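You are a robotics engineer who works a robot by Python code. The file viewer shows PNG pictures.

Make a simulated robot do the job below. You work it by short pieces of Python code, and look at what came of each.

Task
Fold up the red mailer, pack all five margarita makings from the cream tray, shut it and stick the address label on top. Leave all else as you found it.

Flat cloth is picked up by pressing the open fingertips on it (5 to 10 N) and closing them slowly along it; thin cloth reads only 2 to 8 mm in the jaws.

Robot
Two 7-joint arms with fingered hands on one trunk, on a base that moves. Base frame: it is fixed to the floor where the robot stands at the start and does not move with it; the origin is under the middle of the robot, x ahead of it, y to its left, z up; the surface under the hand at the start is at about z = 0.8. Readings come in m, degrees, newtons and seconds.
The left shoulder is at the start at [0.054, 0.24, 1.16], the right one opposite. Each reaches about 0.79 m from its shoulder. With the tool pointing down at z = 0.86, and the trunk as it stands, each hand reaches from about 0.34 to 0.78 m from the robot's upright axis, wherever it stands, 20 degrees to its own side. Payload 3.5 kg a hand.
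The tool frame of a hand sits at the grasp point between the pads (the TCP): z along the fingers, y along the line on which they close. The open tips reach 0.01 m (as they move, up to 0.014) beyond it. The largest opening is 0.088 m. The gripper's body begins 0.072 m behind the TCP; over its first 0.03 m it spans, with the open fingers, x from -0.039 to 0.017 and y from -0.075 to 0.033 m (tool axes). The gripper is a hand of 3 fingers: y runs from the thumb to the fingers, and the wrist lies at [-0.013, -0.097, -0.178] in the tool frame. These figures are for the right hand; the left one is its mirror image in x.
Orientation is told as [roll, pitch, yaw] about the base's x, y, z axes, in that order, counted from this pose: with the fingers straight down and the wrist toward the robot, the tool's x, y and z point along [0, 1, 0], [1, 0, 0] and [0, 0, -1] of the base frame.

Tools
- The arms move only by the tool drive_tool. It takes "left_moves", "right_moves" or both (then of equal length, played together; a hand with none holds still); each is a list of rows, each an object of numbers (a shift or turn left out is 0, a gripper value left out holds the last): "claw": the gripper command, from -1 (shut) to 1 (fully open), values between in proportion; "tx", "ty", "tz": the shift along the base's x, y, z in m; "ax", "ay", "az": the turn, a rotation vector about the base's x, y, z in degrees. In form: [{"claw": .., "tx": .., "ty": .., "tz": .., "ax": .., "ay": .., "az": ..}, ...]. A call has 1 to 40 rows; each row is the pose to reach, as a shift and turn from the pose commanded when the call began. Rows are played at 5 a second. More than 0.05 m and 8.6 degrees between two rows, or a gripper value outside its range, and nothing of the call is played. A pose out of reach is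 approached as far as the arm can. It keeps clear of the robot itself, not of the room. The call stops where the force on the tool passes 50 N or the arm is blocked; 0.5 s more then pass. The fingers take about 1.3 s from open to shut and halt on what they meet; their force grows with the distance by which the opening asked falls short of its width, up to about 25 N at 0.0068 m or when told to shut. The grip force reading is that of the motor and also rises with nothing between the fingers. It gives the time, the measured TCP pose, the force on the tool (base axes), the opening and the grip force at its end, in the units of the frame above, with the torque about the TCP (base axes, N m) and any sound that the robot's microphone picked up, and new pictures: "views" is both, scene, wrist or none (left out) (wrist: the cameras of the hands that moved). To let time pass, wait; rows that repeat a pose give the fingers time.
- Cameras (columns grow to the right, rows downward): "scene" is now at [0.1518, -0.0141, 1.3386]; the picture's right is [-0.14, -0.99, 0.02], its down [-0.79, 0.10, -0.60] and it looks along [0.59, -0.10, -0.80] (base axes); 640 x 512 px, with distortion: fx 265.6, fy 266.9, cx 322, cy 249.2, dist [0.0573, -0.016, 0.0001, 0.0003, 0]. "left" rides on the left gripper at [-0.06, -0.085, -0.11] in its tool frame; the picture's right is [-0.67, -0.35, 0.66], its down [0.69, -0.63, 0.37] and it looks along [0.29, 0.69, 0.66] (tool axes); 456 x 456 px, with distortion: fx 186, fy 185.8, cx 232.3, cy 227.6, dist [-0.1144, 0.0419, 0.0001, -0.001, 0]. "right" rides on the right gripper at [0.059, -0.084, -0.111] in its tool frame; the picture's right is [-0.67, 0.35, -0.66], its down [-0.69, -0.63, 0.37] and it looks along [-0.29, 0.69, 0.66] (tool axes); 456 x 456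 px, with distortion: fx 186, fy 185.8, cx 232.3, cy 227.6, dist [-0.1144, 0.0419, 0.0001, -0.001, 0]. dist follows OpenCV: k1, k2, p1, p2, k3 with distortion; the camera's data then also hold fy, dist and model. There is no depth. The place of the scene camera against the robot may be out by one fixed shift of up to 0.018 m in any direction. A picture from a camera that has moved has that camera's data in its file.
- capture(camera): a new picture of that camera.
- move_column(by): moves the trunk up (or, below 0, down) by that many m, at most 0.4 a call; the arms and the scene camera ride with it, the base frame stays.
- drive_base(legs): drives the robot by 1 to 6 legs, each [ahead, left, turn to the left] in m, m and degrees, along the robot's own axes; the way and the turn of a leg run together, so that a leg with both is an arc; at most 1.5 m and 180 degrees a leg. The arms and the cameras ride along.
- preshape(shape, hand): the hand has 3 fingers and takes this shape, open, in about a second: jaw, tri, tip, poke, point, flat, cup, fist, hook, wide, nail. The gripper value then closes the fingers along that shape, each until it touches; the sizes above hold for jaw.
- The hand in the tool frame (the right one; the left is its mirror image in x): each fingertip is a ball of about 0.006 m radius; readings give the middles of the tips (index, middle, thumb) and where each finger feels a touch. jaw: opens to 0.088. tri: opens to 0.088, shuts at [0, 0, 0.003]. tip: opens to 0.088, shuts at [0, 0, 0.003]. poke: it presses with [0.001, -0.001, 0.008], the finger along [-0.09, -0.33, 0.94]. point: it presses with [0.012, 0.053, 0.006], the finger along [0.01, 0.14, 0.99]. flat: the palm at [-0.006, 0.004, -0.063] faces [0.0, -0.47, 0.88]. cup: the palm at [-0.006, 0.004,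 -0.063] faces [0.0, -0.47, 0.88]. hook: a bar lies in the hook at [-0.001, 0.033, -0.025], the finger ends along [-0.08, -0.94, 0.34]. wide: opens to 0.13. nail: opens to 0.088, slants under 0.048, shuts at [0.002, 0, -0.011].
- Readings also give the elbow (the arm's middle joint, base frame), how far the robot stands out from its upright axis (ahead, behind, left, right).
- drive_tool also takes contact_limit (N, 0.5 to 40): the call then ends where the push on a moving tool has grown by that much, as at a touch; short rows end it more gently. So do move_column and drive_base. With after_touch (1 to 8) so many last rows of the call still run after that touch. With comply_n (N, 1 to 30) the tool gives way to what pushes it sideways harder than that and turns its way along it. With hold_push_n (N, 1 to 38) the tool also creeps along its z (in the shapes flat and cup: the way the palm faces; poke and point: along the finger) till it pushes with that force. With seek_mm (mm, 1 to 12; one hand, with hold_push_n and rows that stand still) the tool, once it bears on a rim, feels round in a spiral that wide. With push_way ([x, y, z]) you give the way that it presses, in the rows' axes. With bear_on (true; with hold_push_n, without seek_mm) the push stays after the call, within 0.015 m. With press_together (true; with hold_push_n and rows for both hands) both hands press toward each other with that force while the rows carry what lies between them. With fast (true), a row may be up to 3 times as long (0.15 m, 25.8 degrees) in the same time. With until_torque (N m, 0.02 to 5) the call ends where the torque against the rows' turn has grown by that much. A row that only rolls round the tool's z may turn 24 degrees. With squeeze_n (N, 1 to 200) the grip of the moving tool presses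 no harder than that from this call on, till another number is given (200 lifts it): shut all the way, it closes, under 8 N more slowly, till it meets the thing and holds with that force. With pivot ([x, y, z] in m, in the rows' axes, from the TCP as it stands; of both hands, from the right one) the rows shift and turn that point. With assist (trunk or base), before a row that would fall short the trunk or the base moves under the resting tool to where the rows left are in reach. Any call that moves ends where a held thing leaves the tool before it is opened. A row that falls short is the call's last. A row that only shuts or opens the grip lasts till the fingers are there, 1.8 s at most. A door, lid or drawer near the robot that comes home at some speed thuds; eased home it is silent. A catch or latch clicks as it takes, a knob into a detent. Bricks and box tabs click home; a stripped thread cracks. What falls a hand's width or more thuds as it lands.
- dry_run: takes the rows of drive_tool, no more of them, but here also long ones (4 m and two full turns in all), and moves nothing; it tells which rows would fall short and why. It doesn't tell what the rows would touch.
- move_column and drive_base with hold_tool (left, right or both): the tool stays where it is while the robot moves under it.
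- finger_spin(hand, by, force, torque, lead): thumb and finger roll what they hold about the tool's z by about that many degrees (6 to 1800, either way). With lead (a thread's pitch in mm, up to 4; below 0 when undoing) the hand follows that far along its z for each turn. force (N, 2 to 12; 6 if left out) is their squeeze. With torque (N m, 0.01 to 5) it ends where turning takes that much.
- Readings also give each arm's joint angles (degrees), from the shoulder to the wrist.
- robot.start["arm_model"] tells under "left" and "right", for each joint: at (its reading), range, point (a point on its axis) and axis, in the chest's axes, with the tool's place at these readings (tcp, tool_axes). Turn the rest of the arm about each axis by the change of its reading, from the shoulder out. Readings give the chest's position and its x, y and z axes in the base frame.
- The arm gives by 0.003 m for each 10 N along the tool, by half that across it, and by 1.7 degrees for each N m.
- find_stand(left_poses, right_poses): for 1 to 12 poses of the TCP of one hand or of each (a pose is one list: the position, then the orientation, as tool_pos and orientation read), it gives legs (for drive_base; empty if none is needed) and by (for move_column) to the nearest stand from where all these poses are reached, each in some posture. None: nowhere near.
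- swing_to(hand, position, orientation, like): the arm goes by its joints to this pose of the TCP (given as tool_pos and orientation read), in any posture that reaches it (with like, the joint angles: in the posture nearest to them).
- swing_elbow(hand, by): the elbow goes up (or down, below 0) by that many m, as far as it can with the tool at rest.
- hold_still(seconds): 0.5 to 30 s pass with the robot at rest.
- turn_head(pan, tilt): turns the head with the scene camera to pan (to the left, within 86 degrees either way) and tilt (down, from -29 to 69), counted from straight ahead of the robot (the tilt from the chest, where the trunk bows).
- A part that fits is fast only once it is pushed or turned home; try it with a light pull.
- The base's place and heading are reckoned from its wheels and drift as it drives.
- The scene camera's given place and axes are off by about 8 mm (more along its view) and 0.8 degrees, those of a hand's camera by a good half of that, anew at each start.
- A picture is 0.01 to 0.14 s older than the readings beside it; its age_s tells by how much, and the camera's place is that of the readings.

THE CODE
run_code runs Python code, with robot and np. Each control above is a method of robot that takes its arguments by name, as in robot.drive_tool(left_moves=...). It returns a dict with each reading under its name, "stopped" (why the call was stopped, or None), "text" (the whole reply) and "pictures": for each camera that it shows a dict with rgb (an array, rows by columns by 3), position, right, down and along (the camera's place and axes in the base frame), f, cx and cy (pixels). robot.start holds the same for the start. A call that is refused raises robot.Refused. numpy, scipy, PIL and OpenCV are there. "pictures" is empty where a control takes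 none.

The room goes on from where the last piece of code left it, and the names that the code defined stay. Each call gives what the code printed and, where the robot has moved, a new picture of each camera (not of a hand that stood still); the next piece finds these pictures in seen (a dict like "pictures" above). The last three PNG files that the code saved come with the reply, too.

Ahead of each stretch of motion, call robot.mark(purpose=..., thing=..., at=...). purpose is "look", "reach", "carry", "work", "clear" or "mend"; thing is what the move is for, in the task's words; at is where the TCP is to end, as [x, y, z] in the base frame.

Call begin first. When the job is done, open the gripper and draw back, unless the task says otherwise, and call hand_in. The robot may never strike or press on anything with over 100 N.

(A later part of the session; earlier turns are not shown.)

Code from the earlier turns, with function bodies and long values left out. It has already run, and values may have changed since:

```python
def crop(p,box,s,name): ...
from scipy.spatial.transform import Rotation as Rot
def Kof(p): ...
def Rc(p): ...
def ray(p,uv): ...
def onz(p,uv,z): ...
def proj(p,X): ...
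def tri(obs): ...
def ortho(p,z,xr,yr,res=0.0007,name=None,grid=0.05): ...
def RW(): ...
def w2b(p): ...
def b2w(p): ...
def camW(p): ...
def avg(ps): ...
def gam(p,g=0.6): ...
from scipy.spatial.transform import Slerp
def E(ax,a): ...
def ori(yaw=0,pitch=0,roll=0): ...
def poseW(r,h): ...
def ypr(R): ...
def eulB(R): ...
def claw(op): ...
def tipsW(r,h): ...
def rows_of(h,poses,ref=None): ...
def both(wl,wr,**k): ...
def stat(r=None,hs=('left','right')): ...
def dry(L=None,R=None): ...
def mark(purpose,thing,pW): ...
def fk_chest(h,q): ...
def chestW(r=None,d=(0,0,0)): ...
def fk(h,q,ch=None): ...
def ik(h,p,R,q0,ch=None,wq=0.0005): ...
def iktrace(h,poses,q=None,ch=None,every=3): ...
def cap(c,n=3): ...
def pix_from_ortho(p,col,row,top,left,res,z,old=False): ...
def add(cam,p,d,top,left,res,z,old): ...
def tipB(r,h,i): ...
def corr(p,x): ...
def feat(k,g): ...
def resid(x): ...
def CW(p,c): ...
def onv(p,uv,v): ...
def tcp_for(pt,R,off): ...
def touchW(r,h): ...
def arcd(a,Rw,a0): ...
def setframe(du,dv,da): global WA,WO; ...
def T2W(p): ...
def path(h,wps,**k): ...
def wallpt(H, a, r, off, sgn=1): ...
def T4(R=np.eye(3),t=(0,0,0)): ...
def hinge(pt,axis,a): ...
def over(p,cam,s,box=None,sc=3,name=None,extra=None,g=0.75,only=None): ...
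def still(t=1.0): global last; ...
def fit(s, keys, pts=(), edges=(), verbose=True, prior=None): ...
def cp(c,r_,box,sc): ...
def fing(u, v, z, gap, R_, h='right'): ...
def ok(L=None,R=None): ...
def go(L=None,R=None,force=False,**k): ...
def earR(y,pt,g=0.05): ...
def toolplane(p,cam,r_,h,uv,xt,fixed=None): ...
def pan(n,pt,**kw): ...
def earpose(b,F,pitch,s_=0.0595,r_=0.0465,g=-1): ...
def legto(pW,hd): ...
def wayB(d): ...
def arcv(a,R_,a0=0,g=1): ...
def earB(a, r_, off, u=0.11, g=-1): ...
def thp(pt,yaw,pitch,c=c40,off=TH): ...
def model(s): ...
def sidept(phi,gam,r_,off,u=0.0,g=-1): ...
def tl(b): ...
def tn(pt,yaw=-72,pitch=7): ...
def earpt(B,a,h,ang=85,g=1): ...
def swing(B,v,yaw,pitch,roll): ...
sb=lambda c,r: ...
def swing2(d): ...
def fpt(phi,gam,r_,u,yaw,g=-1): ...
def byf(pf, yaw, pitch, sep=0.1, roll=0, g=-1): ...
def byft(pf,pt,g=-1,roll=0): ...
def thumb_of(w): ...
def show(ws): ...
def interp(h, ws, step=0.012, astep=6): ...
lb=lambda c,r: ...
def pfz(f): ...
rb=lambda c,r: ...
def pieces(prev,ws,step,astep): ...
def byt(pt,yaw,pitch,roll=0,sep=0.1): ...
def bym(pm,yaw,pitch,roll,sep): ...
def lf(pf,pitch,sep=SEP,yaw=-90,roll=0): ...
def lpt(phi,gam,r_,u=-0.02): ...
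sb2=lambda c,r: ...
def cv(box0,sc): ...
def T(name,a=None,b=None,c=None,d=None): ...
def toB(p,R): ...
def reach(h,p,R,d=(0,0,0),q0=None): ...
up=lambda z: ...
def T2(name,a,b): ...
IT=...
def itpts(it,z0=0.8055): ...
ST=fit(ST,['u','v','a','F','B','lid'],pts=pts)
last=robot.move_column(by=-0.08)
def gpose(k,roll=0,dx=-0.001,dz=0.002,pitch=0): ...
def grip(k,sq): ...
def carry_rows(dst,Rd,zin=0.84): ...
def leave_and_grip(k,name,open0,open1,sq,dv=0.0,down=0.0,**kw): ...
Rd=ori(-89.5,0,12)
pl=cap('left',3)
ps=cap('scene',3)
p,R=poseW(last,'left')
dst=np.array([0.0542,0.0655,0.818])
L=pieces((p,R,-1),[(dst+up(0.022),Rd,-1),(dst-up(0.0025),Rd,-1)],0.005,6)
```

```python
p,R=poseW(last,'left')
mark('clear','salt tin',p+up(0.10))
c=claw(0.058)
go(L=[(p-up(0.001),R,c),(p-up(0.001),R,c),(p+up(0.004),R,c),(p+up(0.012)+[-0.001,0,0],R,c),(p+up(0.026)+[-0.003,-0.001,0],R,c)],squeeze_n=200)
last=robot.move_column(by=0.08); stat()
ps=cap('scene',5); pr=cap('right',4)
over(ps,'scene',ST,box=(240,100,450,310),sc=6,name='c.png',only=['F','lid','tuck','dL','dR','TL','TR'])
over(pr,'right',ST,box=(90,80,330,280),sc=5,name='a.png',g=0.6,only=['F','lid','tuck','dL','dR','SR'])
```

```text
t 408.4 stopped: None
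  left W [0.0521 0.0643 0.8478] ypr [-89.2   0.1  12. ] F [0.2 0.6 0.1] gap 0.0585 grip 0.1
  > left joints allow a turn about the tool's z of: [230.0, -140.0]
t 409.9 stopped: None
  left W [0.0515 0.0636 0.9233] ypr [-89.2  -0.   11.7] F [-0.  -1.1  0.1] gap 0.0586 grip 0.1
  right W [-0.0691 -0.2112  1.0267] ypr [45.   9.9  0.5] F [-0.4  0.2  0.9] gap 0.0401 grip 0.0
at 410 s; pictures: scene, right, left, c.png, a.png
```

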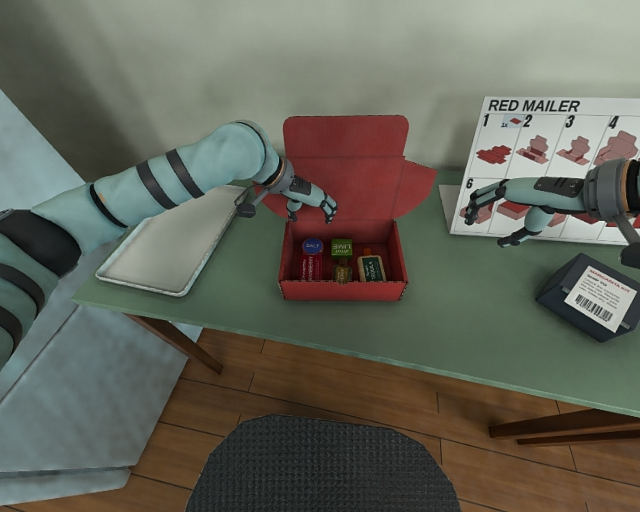

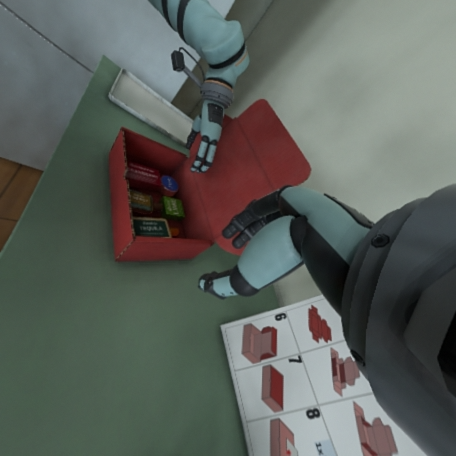

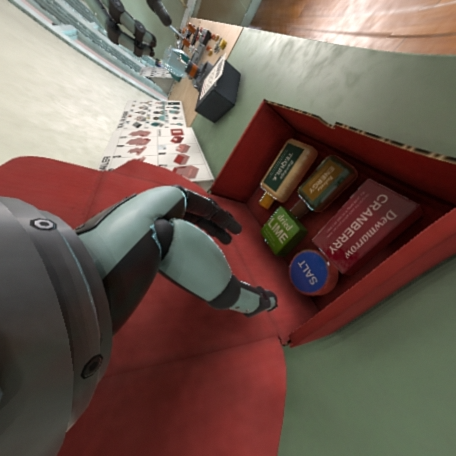

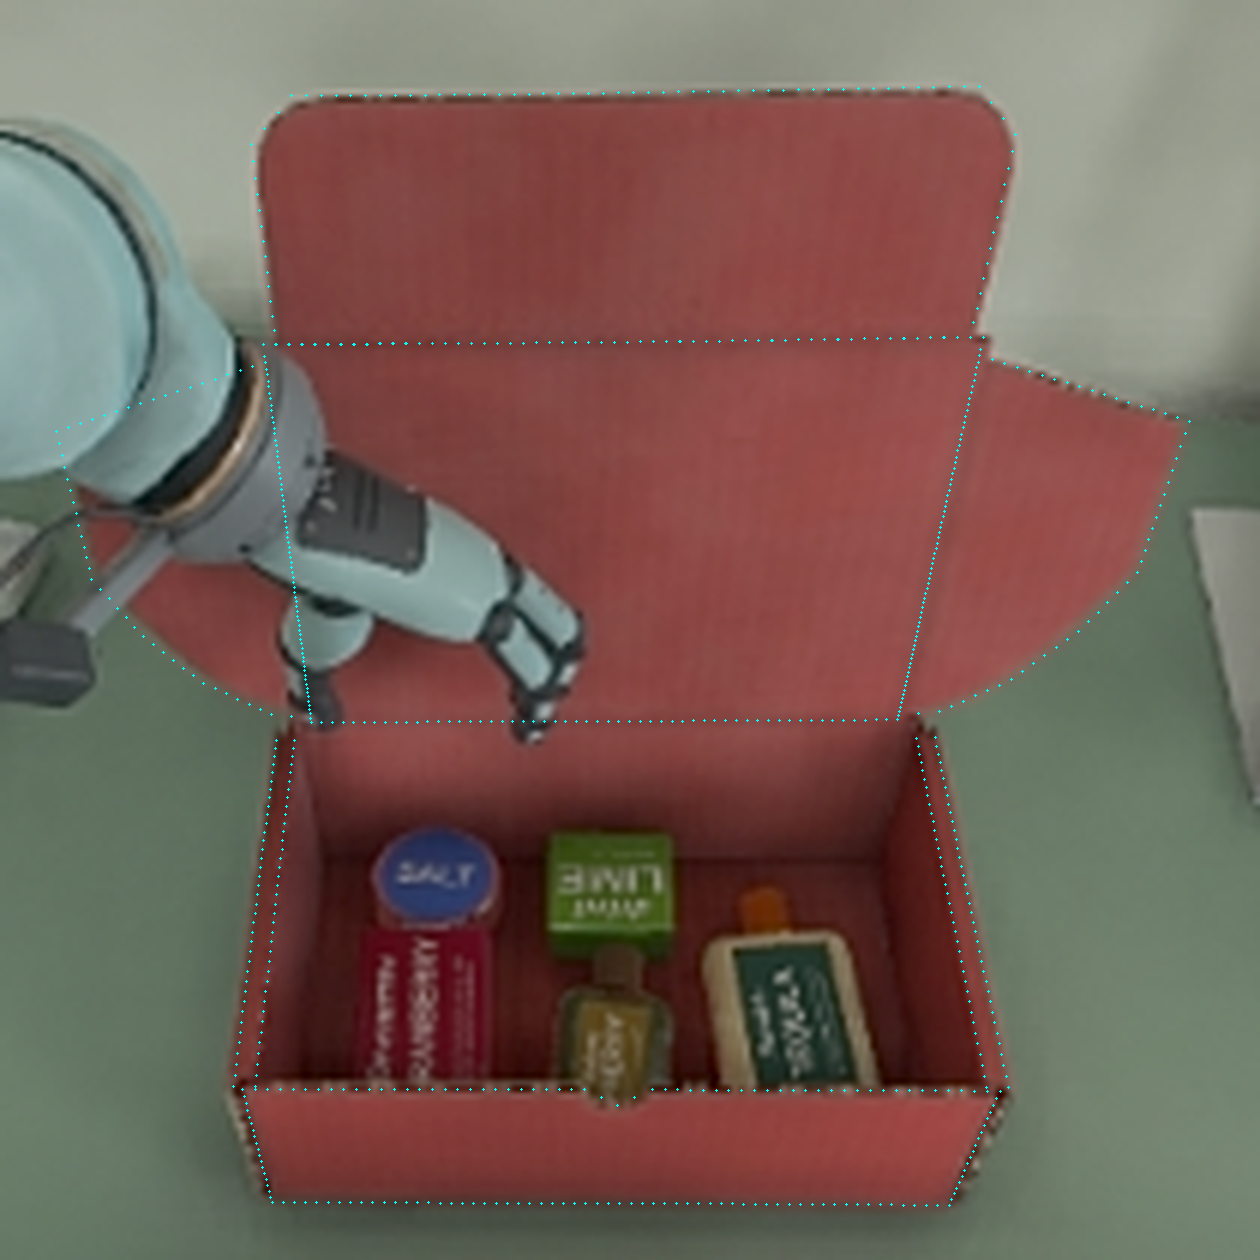

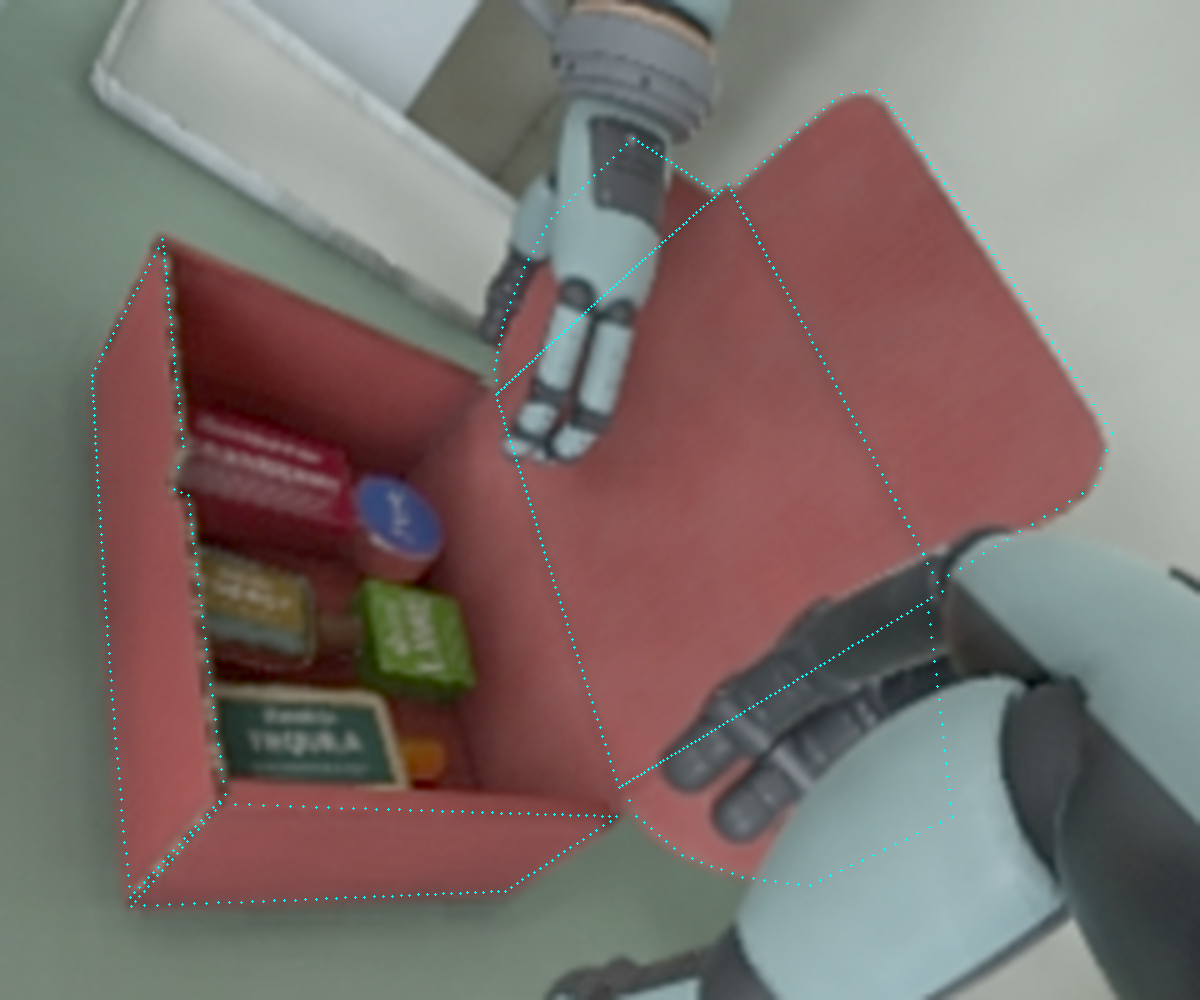

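```python
setframe(ST['u'],ST['v'],ST['a']); ST.update(u=0,v=0,a=0,F=90)
M=model(ST); HG=(M['lid'][0]+M['lid'][3])/2; C0=(M['lid'][1]+M['lid'][2])/2
LAM0=-np.degrees(np.arctan2(C0[0]-HG[0],C0[2]-HG[2])); print(HG,C0,LAM0,np.linalg.norm(C0-HG))
def lidf(lam):
    l=np.radians(lam); return np.array([-np.sin(l),0,np.cos(l)]),np.array([-np.cos(l),0,-np.sin(l)])
def lidpt(lam,s,n,v,H=None):
    e1,nn=lidf(lam); return (HG if H is None else H)+s*e1+n*nn+np.array([0,v,0])
def tuckpt(lam,phi,r,off,v,H=None):
    # point at lever r on the tuck flap, off outside its mid plane
    e1,nn=lidf(lam+phi); return lidpt(lam,0.154,0,v,H)+r*e1-off*nn
IDX_R=np.array([0.005,0.049,0.002])
def rpush(phi,r=0.058,off=0.0075,lam=LAM0+1.5,pit=None):
    pit=pit if pit is not None else 0.32*max(phi,0)
    R=ori(40,pit,0); return (tcp_for(tuckpt(lam,phi,r,off,-0.015),R,IDX_R),R,1.0)
def lblock(s,gap,roll,lam=LAM0):
    R=ori(-90,0,roll); return (lidpt(lam,s,0.0014+0.009+gap,0.002),R,claw(0.058))
wl=[(np.array([0.045,0.05,0.965]),ori(-90,0,38),claw(0.058)),lblock(0.13,0.02,72),lblock(0.136,0.003,78)]
a=rpush(0,r=0.095,off=0.02,lam=LAM0)
wr=[(np.array([-0.04,-0.15,1.12]),ori(43,8),claw(0.07)),(a[0]+[-0.035,-0.01,0.012],ori(40,3),1.0),a,rpush(0,off=0.016,lam=LAM0)]
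L1,R1=both(wl,wr,step=0.035,astep=7); print(len(L1))
iktrace('left',L1,every=4); q=iktrace('right',R1,every=4); iktrace('right',[rpush(p) for p in (20,40,60,80,100)],q=q,every=1)
print([ (np.round(x[0]+x[1]@IDX_R,3).tolist()) for x in R1])
print(ok(L1,R1))
```

```text
frame [0.5477 0.1503 0.    ] 2.704955783238656
[0.0847 0.     0.8813] [0.1031 0.     1.0342] -6.875899999999998 0.15400000000000003
11
   left 0 [0.048 0.063 0.93 ] [ 63.  46. -51.  97.  96. -69. -15.] err 0.0 0.0 elbow [-0.14  0.4   1.07]
   left 4 [0.046 0.045 0.973] [ 58.  45. -48. 115.  61. -67.  -5.] err 0.0 0.0 elbow [-0.16  0.41  1.05]
   left 8 [0.067 0.002 1.012] [ 55.  36. -50. 116.  26. -63.  -7.] err 0.0 0.0 elbow [-0.16  0.37  1.01]
   left 10 [0.088 0.002 1.018] [ 54.  35. -50. 112.  14. -55.  -9.] err 0.0 0.0 elbow [-0.16  0.37  1.01]
   right 0 [-0.07  -0.2    1.049] [ 49.  85. -31. 127. 108. -59.  21.] err 0.0 0.0 elbow [-0.36 -0.49  1.17]
   right 4 [-0.018 -0.123  1.129] [ 79.  68. -43. 115. 110. -80.  42.] err 0.0 0.0 elbow [-0.25 -0.43  1.2 ]
   right 8 [ 0.1  -0.05  1.13] [ 94.  41. -53.  77. 108. -88.  36.] err 0.0 0.0 elbow [-0.16 -0.31  1.21]
   right 10 [ 0.092 -0.05   1.092] [ 89.  42. -54.  82. 104. -85.  37.] err 0.0 0.0 elbow [-0.16 -0.32  1.19]
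   right 0 [ 0.057 -0.05   1.089] [ 83.  48. -51.  98.  97. -79.  44.] err 0.0 0.0 elbow [-0.18 -0.36  1.17]
   right 1 [ 0.039 -0.05   1.078] [ 76.  52. -48. 108.  88. -73.  47.] err 0.0 0.0 elbow [-0.2  -0.38  1.14]
   right 2 [ 0.023 -0.049  1.06 ] [ 68.  53. -45. 115.  77. -67.  49.] err 0.0 0.0 elbow [-0.22 -0.4   1.11]
   right 3 [ 0.014 -0.048  1.038] [ 59.  52. -42. 120.  64. -60.  49.] err 0.0 0.0 elbow [-0.24 -0.4   1.08]
   right 4 [ 0.011 -0.046  1.013] [ 50.  50. -40. 122.  52. -52.  47.] err 0.0 0.0 elbow [-0.26 -0.4   1.04]
[[-0.039, -0.162, 1.055], [-0.031, -0.146, 1.088], [-0.019, -0.128, 1.113], [-0.005, -0.11, 1.126], [0.015, -0.087, 1.133], [0.041, -0.062, 1.138], [0.071, -0.04, 1.14], [0.101, -0.024, 1.141], [0.134, -0.015, 1.128], [0.132, -0.015, 1.106], [0.126, -0.015, 1.09]]
True
at 410 s; pictures: scene
```

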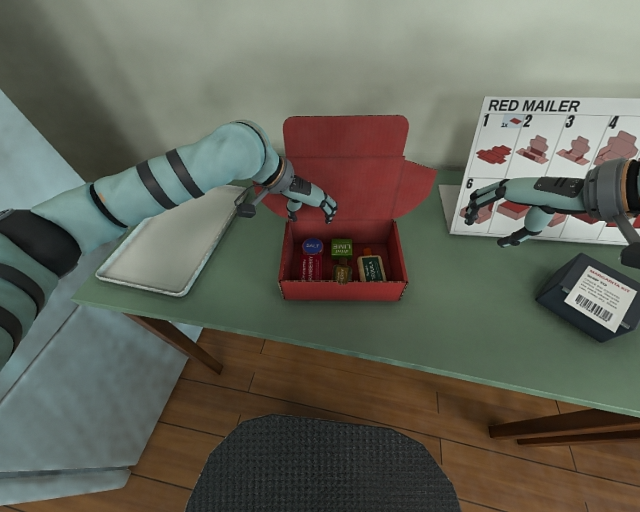

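```python
mark('reach','tuck flap of the red mailer',R1[-1][0])
go(L=L1,R=R1)
print(tipsW(last,'left').round(4),tipsW(last,'right').round(4))
pr=cap('right',3); pl=cap('left',3)
over(pr,'right',ST,sc=2,name='a.png',g=0.7,only=['lid','tuck','dL','dR']); over(pl,'left',ST,sc=2,name='b.png',g=0.7,only=['lid','tuck','dL','dR'])
```

```text
t 412.6 stopped: None
  left W [0.087  0.0021 1.0187] ypr [-90.   -0.3  78.3] F [-0.  -0.4  0.8] gap 0.0586 grip 0.2
  right W [ 0.0919 -0.0499  1.0941] ypr [40.1  0.3 -0.4] F [-0.4  0.7 -0.8] gap 0.0831 grip 0.1
  > left joints allow a turn about the tool's z of: [290.0, -50.0]
  > right joints allow a turn about the tool's z of: [130.0, -70.0]
[[ 0.0899 -0.0331  1.0121]
 [ 0.0914 -0.0329  1.0267]
 [ 0.0907  0.0384  1.0184]] [[ 0.1269 -0.0141  1.0922]
 [ 0.1364 -0.0254  1.0916]
 [ 0.0539 -0.0822  1.0928]]
at 413 s; pictures: scene, right, left, a.png, b.png
```

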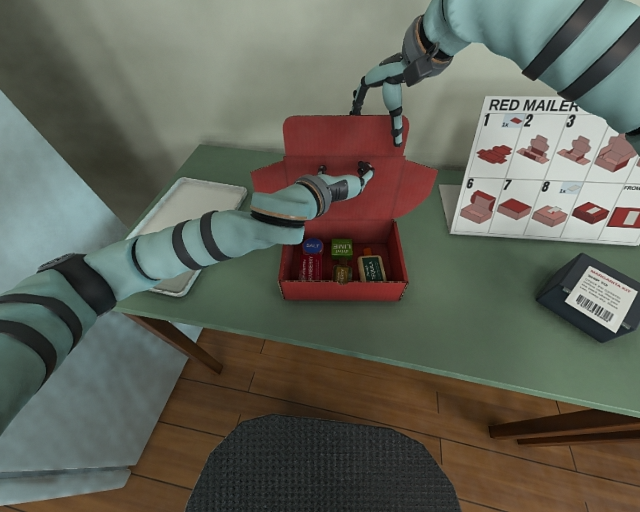

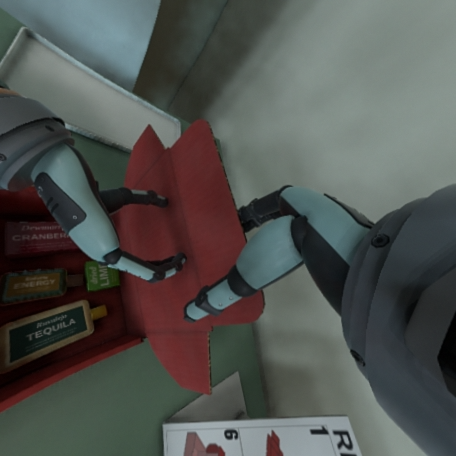

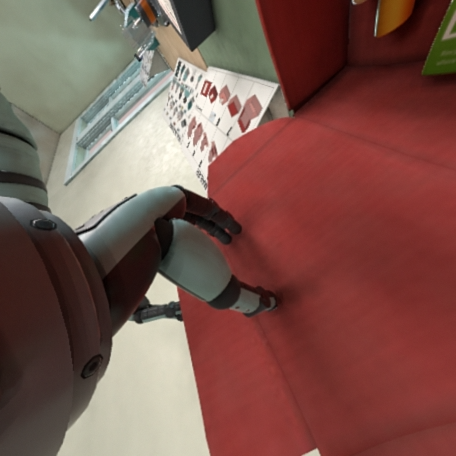

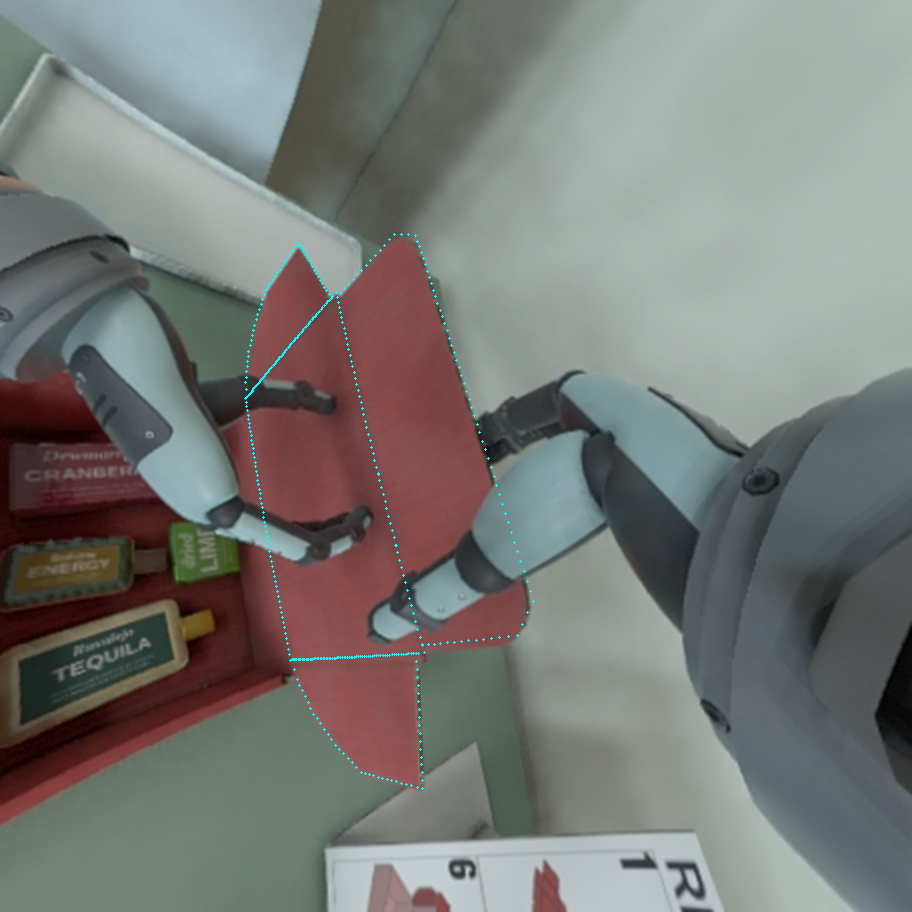

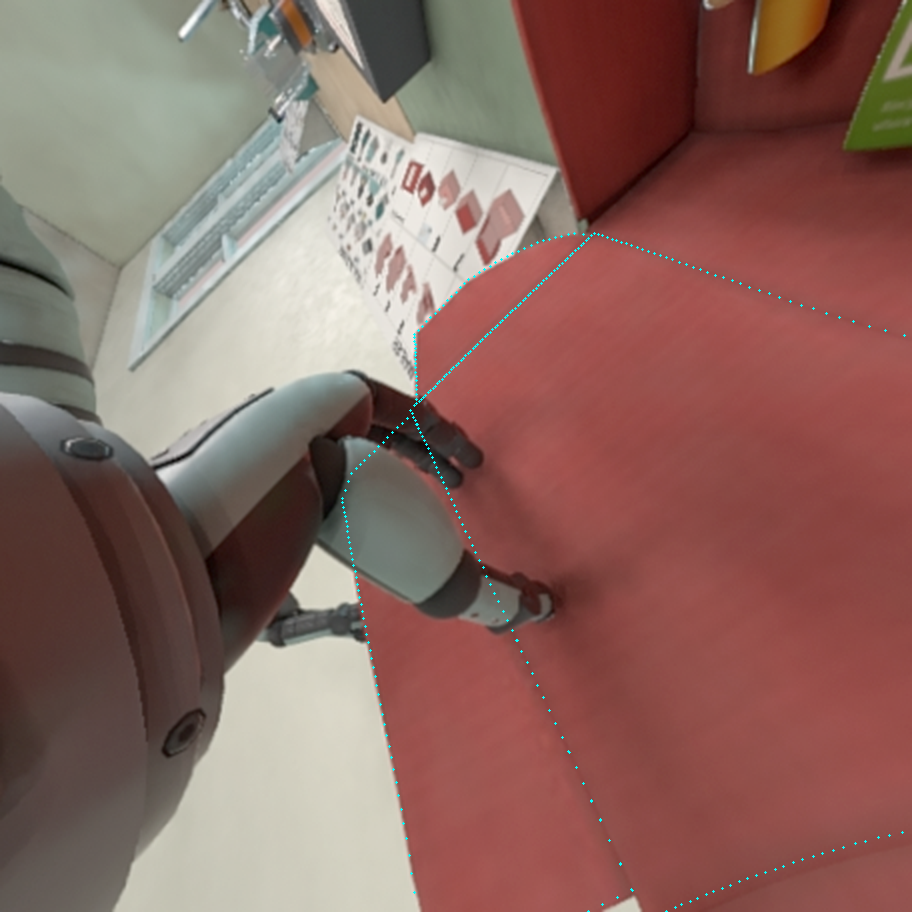

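```python
phis=[0,5,11,18,26,34,42,50,58,66,74,82,89,95,99,101]
Rr=[rpush(p) for p in phis]
L=[lblock(np.interp(p,[0,30,88],[0.136,0.134,0.085]),np.interp(p,[0,10],[0.003,0.002]),np.interp(p,[0,30,88],[78,78,86])) for p in phis]
mark('work','tuck flap of the red mailer',Rr[-1][0])
go(L=L,R=Rr)
print(touchW(last,'left'),touchW(last,'right'))
pr=cap('right',3); pl=cap('left',3); ps=cap('scene',3)
S2=dict(ST,tuck=100,lid=ST['lid']+1.5)
over(pr,'right',S2,sc=2,name='a.png',g=0.7,only=['lid','tuck','dL','dR','F']); over(pl,'left',S2,sc=2,name='b.png',g=0.7,only=['lid','tuck','dL','dR'])
over(ps,'scene',S2,box=(240,100,450,310),sc=5,name='c.png',only=['F','lid','tuck','dL','dR','TL','TR'])
```

```text
t 416.3 stopped: None
  left W [0.0811 0.0034 0.967 ] ypr [-90.1   0.1  86.1] F [-2.7 -0.9 -1. ] gap 0.0576 grip 0.0
  right W [ 0.0096 -0.0456  1.0117] ypr [39.9 32.6  0.1] F [0.9 1.2 4.2] gap 0.0798 grip 0.1
  > left_touch: [-, [0.013, 0.0352, 0.0094], [0.0037, -0.0383, 0.0085]]
  > right_touch: [[0.0047, 0.0401, 0.0068], -, -]
  > left joints allow a turn about the tool's z of: [110.0, -30.0]
  > right joints allow a turn about the tool's z of: [100.0, -20.0]
[None, array([ 0.0913, -0.0318,  0.9794]), array([0.0899, 0.0417, 0.97  ])] [array([ 0.0353, -0.0179,  1.0276]), None, None]
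at 419 s; pictures: scene, right, left, a.png, b.png, c.png
```

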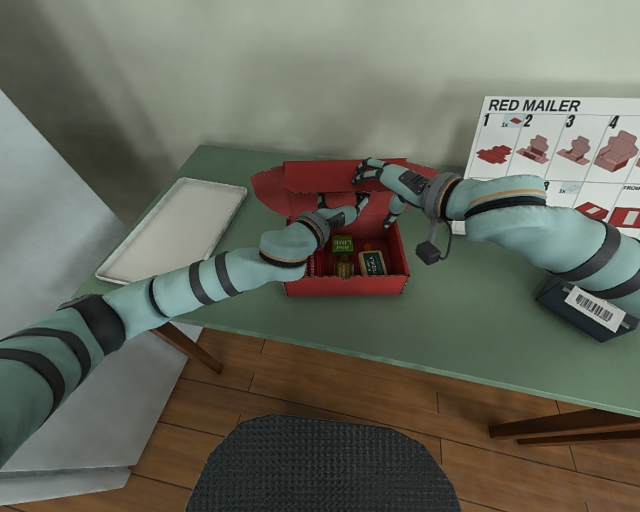

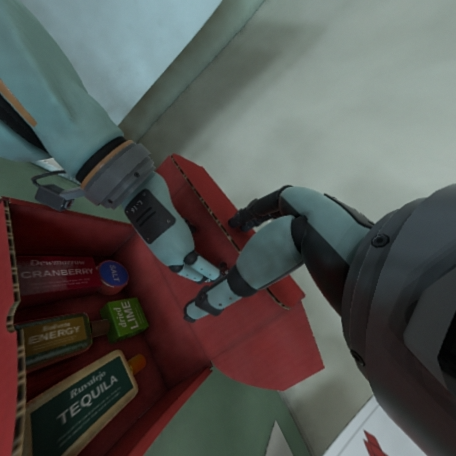

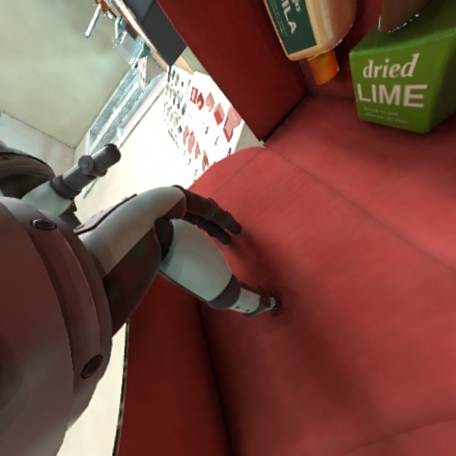

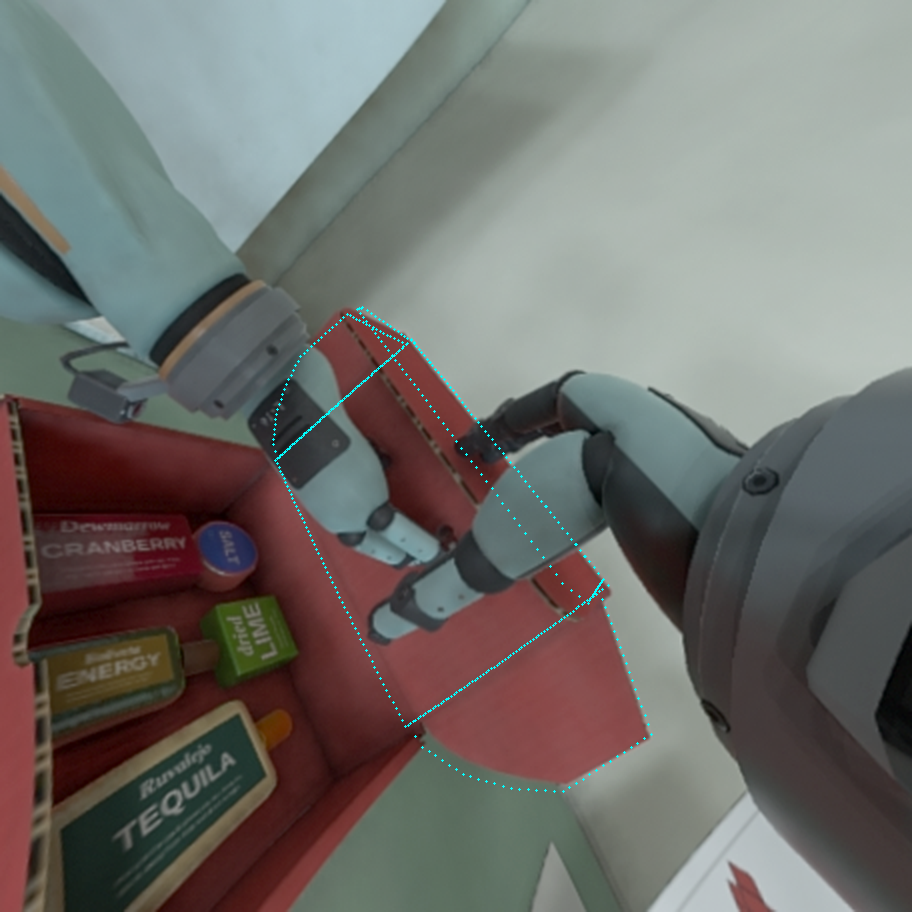

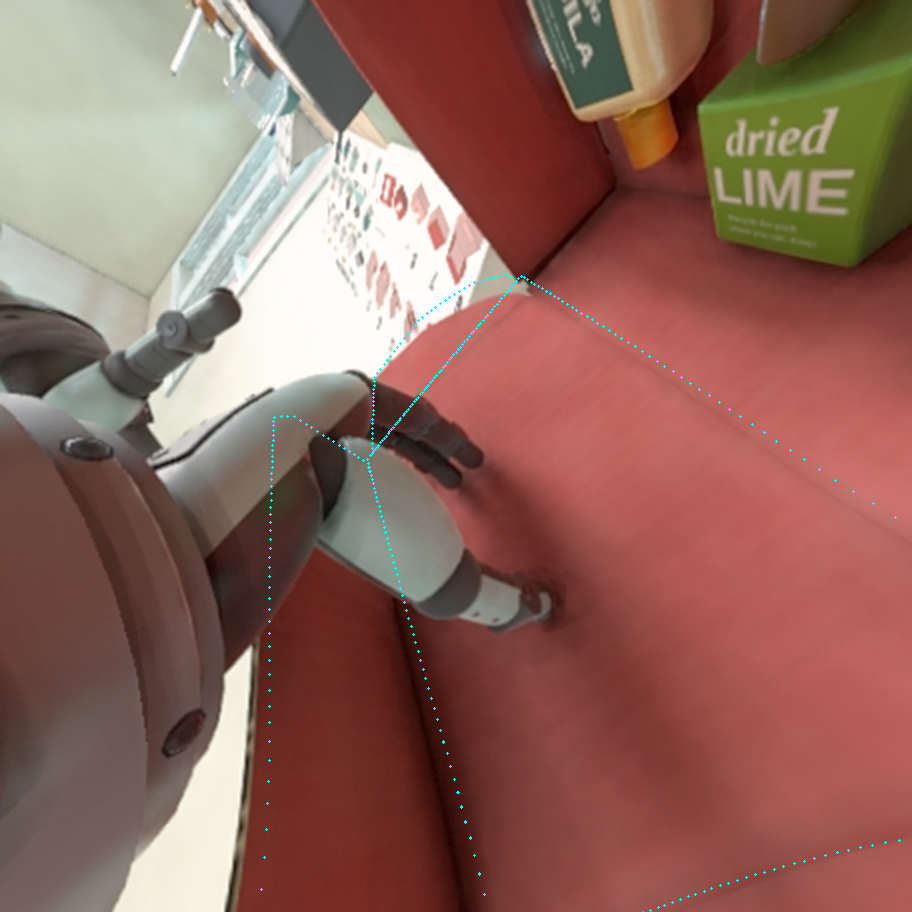

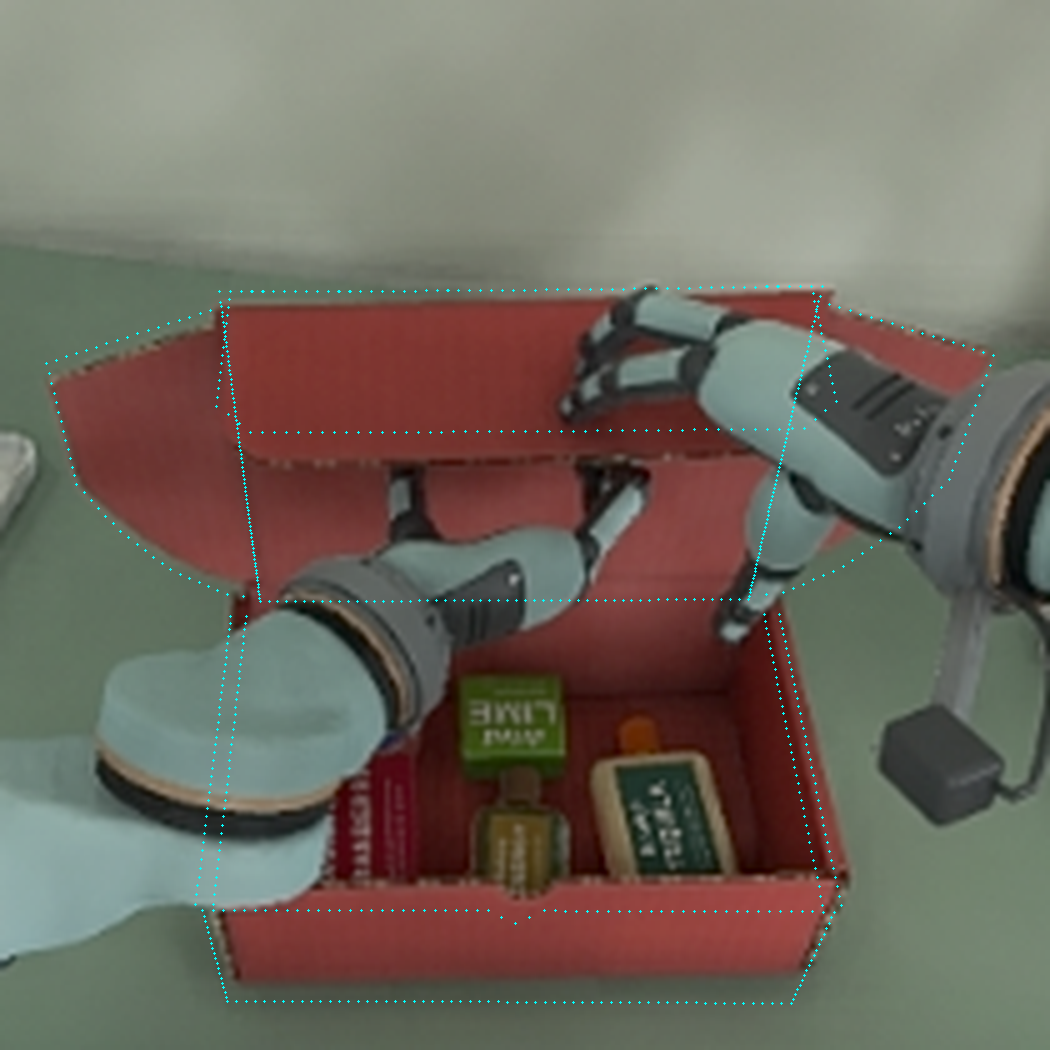

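```python
Cc=cv((240,100),5); Ra=cv((0,0),2)
pts=[(ps,'scene','F',0,Cc(800,973)),(ps,'scene','F',6,Cc(238,981)),(ps,'scene','F',1,Cc(840,877)),
     (ps,'scene','lid',1,Cc(828,291)),(ps,'scene','lid',2,Cc(219,308)),(ps,'scene','dL',5,Cc(52,385)),(ps,'scene','dR',5,Cc(995,356)),
     (pr,'right','dR',5,Ra(650,738)),(pr,'right','lid',1,Ra(608,592)),(pr,'right','F',3,Ra(36,630)),(pr,'right','lid',0,Ra(420,728)),(pl,'left','lid',0,Ra(527,292))]
S3=fit(S2,['u','v','a','B','lid','tuck'],pts=pts,edges=[(ps,'scene','tuck',2,3,Cc(300,461)),(ps,'scene','tuck',2,3,Cc(720,455)),(pr,'right','tuck',2,3,Ra(450,468))])
over(ps,'scene',S3,box=(240,100,450,310),sc=5,name='c.png',only=['F','lid','tuck','dL','dR','TL','TR'])
```

```text
{'u': 0.0155, 'v': -0.0019, 'a': 0.4733, 'B': 89.7536, 'lid': 1.5748, 'tuck': 100.4335} res [-1.8 -0.7 -0.3 -1.9 -1.3 -0.3  0.3  0.9  0.3 -0.7 -1.  -2.7  0.9  0.5  2.6  0.3  1.2 -1.9 -0.   2.8 -2.  -3.6  1.2 -1.5  0.7  0.9 -0.6]
at 419 s; pictures: c.png
```

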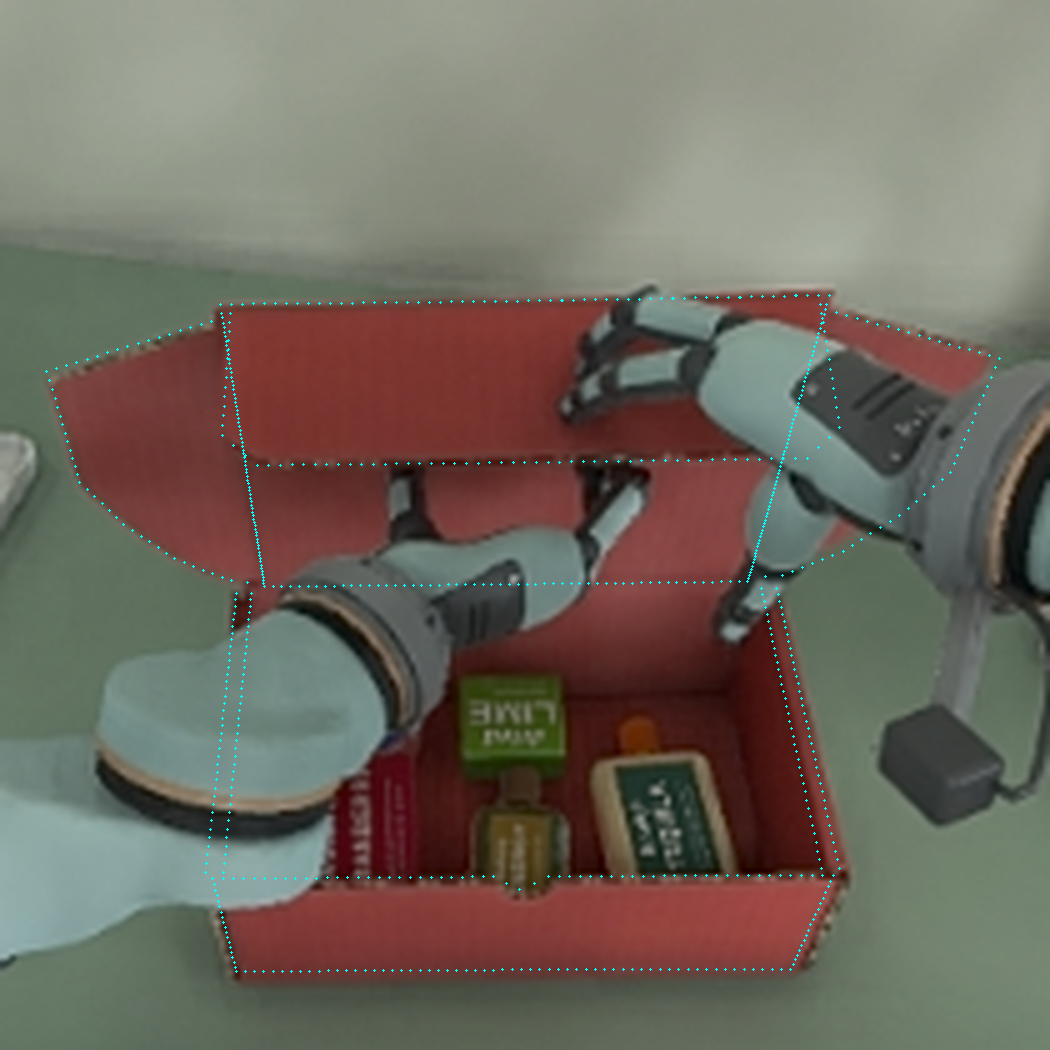

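```python
setframe(0.014,-0.0019,0.7); ST.update(u=0,v=0,a=0,B=87,lid=-2,tuck=50)
def lidstate():
    global HG,LAM0
    M=model(ST); HG=(M['lid'][0]+M['lid'][3])/2; C0=(M['lid'][1]+M['lid'][2])/2
    LAM0=-np.degrees(np.arctan2(C0[0]-HG[0],C0[2]-HG[2])); print('hinge',HG,'lam',round(LAM0,1))
lidstate()
def RB(sg,gam_,rho=85): return E('z',-sg*gam_)@ori(-sg*90,0,sg*rho)
def dustpt(sg,lam,phi,s,r,off=0,H=None):
    f=np.radians(phi); return lidpt(lam,s,r*np.sin(f)-off*np.cos(f),sg*(0.113+r*np.cos(f)+off*np.sin(f)),H)
EC=np.array([0,-0.030,-0.017])
def edgepose(sg,phi,gam_=25,lam=None,s=0.112,out=0.0,fwd=0.0,r=0.072):
    R=RB(sg,gam_); P=dustpt(sg,LAM0 if lam is None else lam,phi,s,r)+np.array([-fwd,sg*out,0])
    return (tcp_for(P,R,EC),R,claw(0.06))
pL,RL=poseW(last,'left'); pR,RR=poseW(last,'right')
eL=edgepose(1,0,out=0.018,fwd=0.03); eR=edgepose(-1,0,out=0.018,fwd=0.03)
sl=Slerp([0,1],Rot.from_matrix([RR,eR[1]]))
wl=[(pL+[-0.012,0.004,0],RL,claw(0.06)),(np.array([0.045,0.085,0.972]),RB(1,10),claw(0.06)),eL]
wr=[(pR+[0.002,-0.012,0.03],RR,1.0),(np.array([-0.02,-0.115,1.055]),sl(0.25).as_matrix(),claw(0.075)),(np.array([0.015,-0.175,1.015]),sl(0.75).as_matrix(),claw(0.06)),eR]
L1,R1=both(wl,wr,step=0.03,astep=7); print(len(L1),eL[0],eR[0])
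iktrace('left',L1,every=5); iktrace('right',R1,every=3)
print([ (np.round(x[0]+x[1]@np.array([0,0.045,0]),3).tolist()) for x in R1])
print(ok(L1,R1))
```

```text
frame [0.5618 0.1491 0.    ] 3.4049557832386563
hinge [0.0832 0.     0.8814] lam -5.0
15 [0.0656 0.1687 0.9915] [ 0.0656 -0.1687  0.9915]
   left 0 [0.058 0.007 0.967] [ 43.  32. -53. 109. -12. -45.  -6.] err 0.0 0.0 elbow [-0.21  0.37  0.96]
   left 5 [0.045 0.066 0.97 ] [ 40.  48. -51. 117. -10. -31.  -6.] err 0.0 0.0 elbow [-0.23  0.45  0.99]
   left 10 [0.051 0.13  0.98 ] [ 36.  62. -45. 114. -14.  -4.  -7.] err 0.0 0.0 elbow [-0.26  0.51  1.04]
   left 14 [0.066 0.169 0.991] [ 36.  67. -42. 107. -17.  17. -11.] err 0.0 0.0 elbow [-0.26  0.52  1.06]
   right 0 [-0.003 -0.05   1.033] [ 53.  54. -42. 123.  54. -51.  49.] err 0.0 0.0 elbow [-0.28 -0.41  1.06]
   right 3 [-0.018 -0.105  1.055] [ 49.  69. -40. 127.  52. -32.  28.] err 0.0 0.0 elbow [-0.33 -0.46  1.1 ]
   right 6 [-0.014 -0.146  1.046] [ 49.  79. -49. 124.  41.  -6.   6.] err 0.0 0.0 elbow [-0.36 -0.48  1.14]
   right 9 [ 0.007 -0.173  1.023] [ 52.  80. -58. 114.  22.  16. -10.] err 0.0 0.0 elbow [-0.36 -0.48  1.14]
   right 12 [ 0.043 -0.173  1.001] [ 55.  72. -63.  99.   4.  32. -24.] err 0.0 0.0 elbow [-0.33 -0.46  1.12]
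   right 14 [ 0.066 -0.169  0.991] [ 57.  66. -65.  90.  -3.  39. -30.] err 0.0 0.0 elbow [-0.3  -0.44  1.1 ]
[[0.026, -0.026, 1.057], [0.023, -0.039, 1.071], [0.012, -0.057, 1.078], [0.001, -0.074, 1.081], [-0.005, -0.086, 1.081], [-0.008, -0.097, 1.077], [-0.008, -0.108, 1.07], [-0.007, -0.118, 1.061], [-0.004, -0.126, 1.05], [0.0, -0.131, 1.039], [0.005, -0.133, 1.028], [0.013, -0.133, 1.017], [0.027, -0.132, 1.006], [0.04, -0.13, 0.996], [0.047, -0.128, 0.991]]
True
at 421 s; pictures: scene
```

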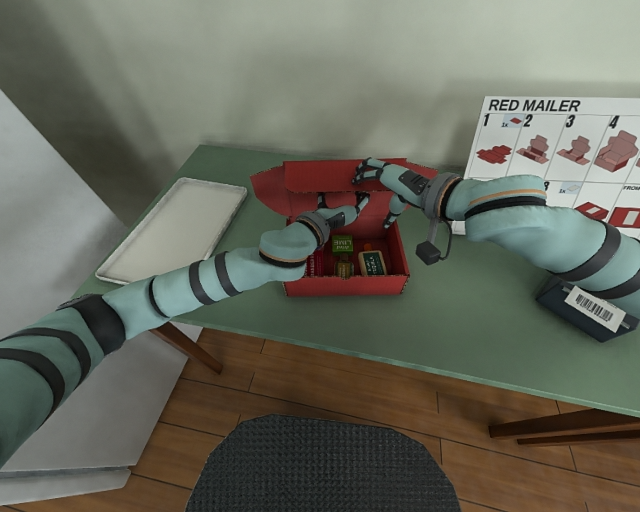

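```python
mark('reach','dust flaps of the red mailer',R1[-1][0])
go(L=L1,R=R1)
print(tipsW(last,'left').round(4),tipsW(last,'right').round(4))
pr=cap('right',3); pl=cap('left',3); ps=cap('scene',4)
on=['F','lid','tuck','dL','dR']
over(pr,'right',ST,sc=3,name='a.png',g=0.7,only=on); over(pl,'left',ST,sc=3,name='b.png',g=0.7,only=on)
over(ps,'scene',ST,box=(220,90,470,310),sc=5,name='c.png',only=on)
```

```text
t 424.8 stopped: None
  left W [0.0669 0.1661 0.9946] ypr [-115.1   -0.    85.1] F [ 0.3 -0.1 -0.1] gap 0.0606 grip 0.1
  right W [ 0.0669 -0.1683  0.9887] ypr [114.8  -0.1 -84.9] F [ 0.3 -0.6  0.9] gap 0.0573 grip 0.0
  > left joints allow a turn about the tool's z of: [210.0, -120.0]
  > right joints allow a turn about the tool's z of: [350.0, -300.0]
[[0.055  0.1326 0.9893]
 [0.0558 0.1328 1.0028]
 [0.0847 0.1979 0.994 ]] [[ 0.0543 -0.1351  0.9833]
 [ 0.0553 -0.1335  0.9972]
 [ 0.0842 -0.2     0.9894]]
at 425 s; pictures: scene, right, left, a.png, b.png, c.png
```

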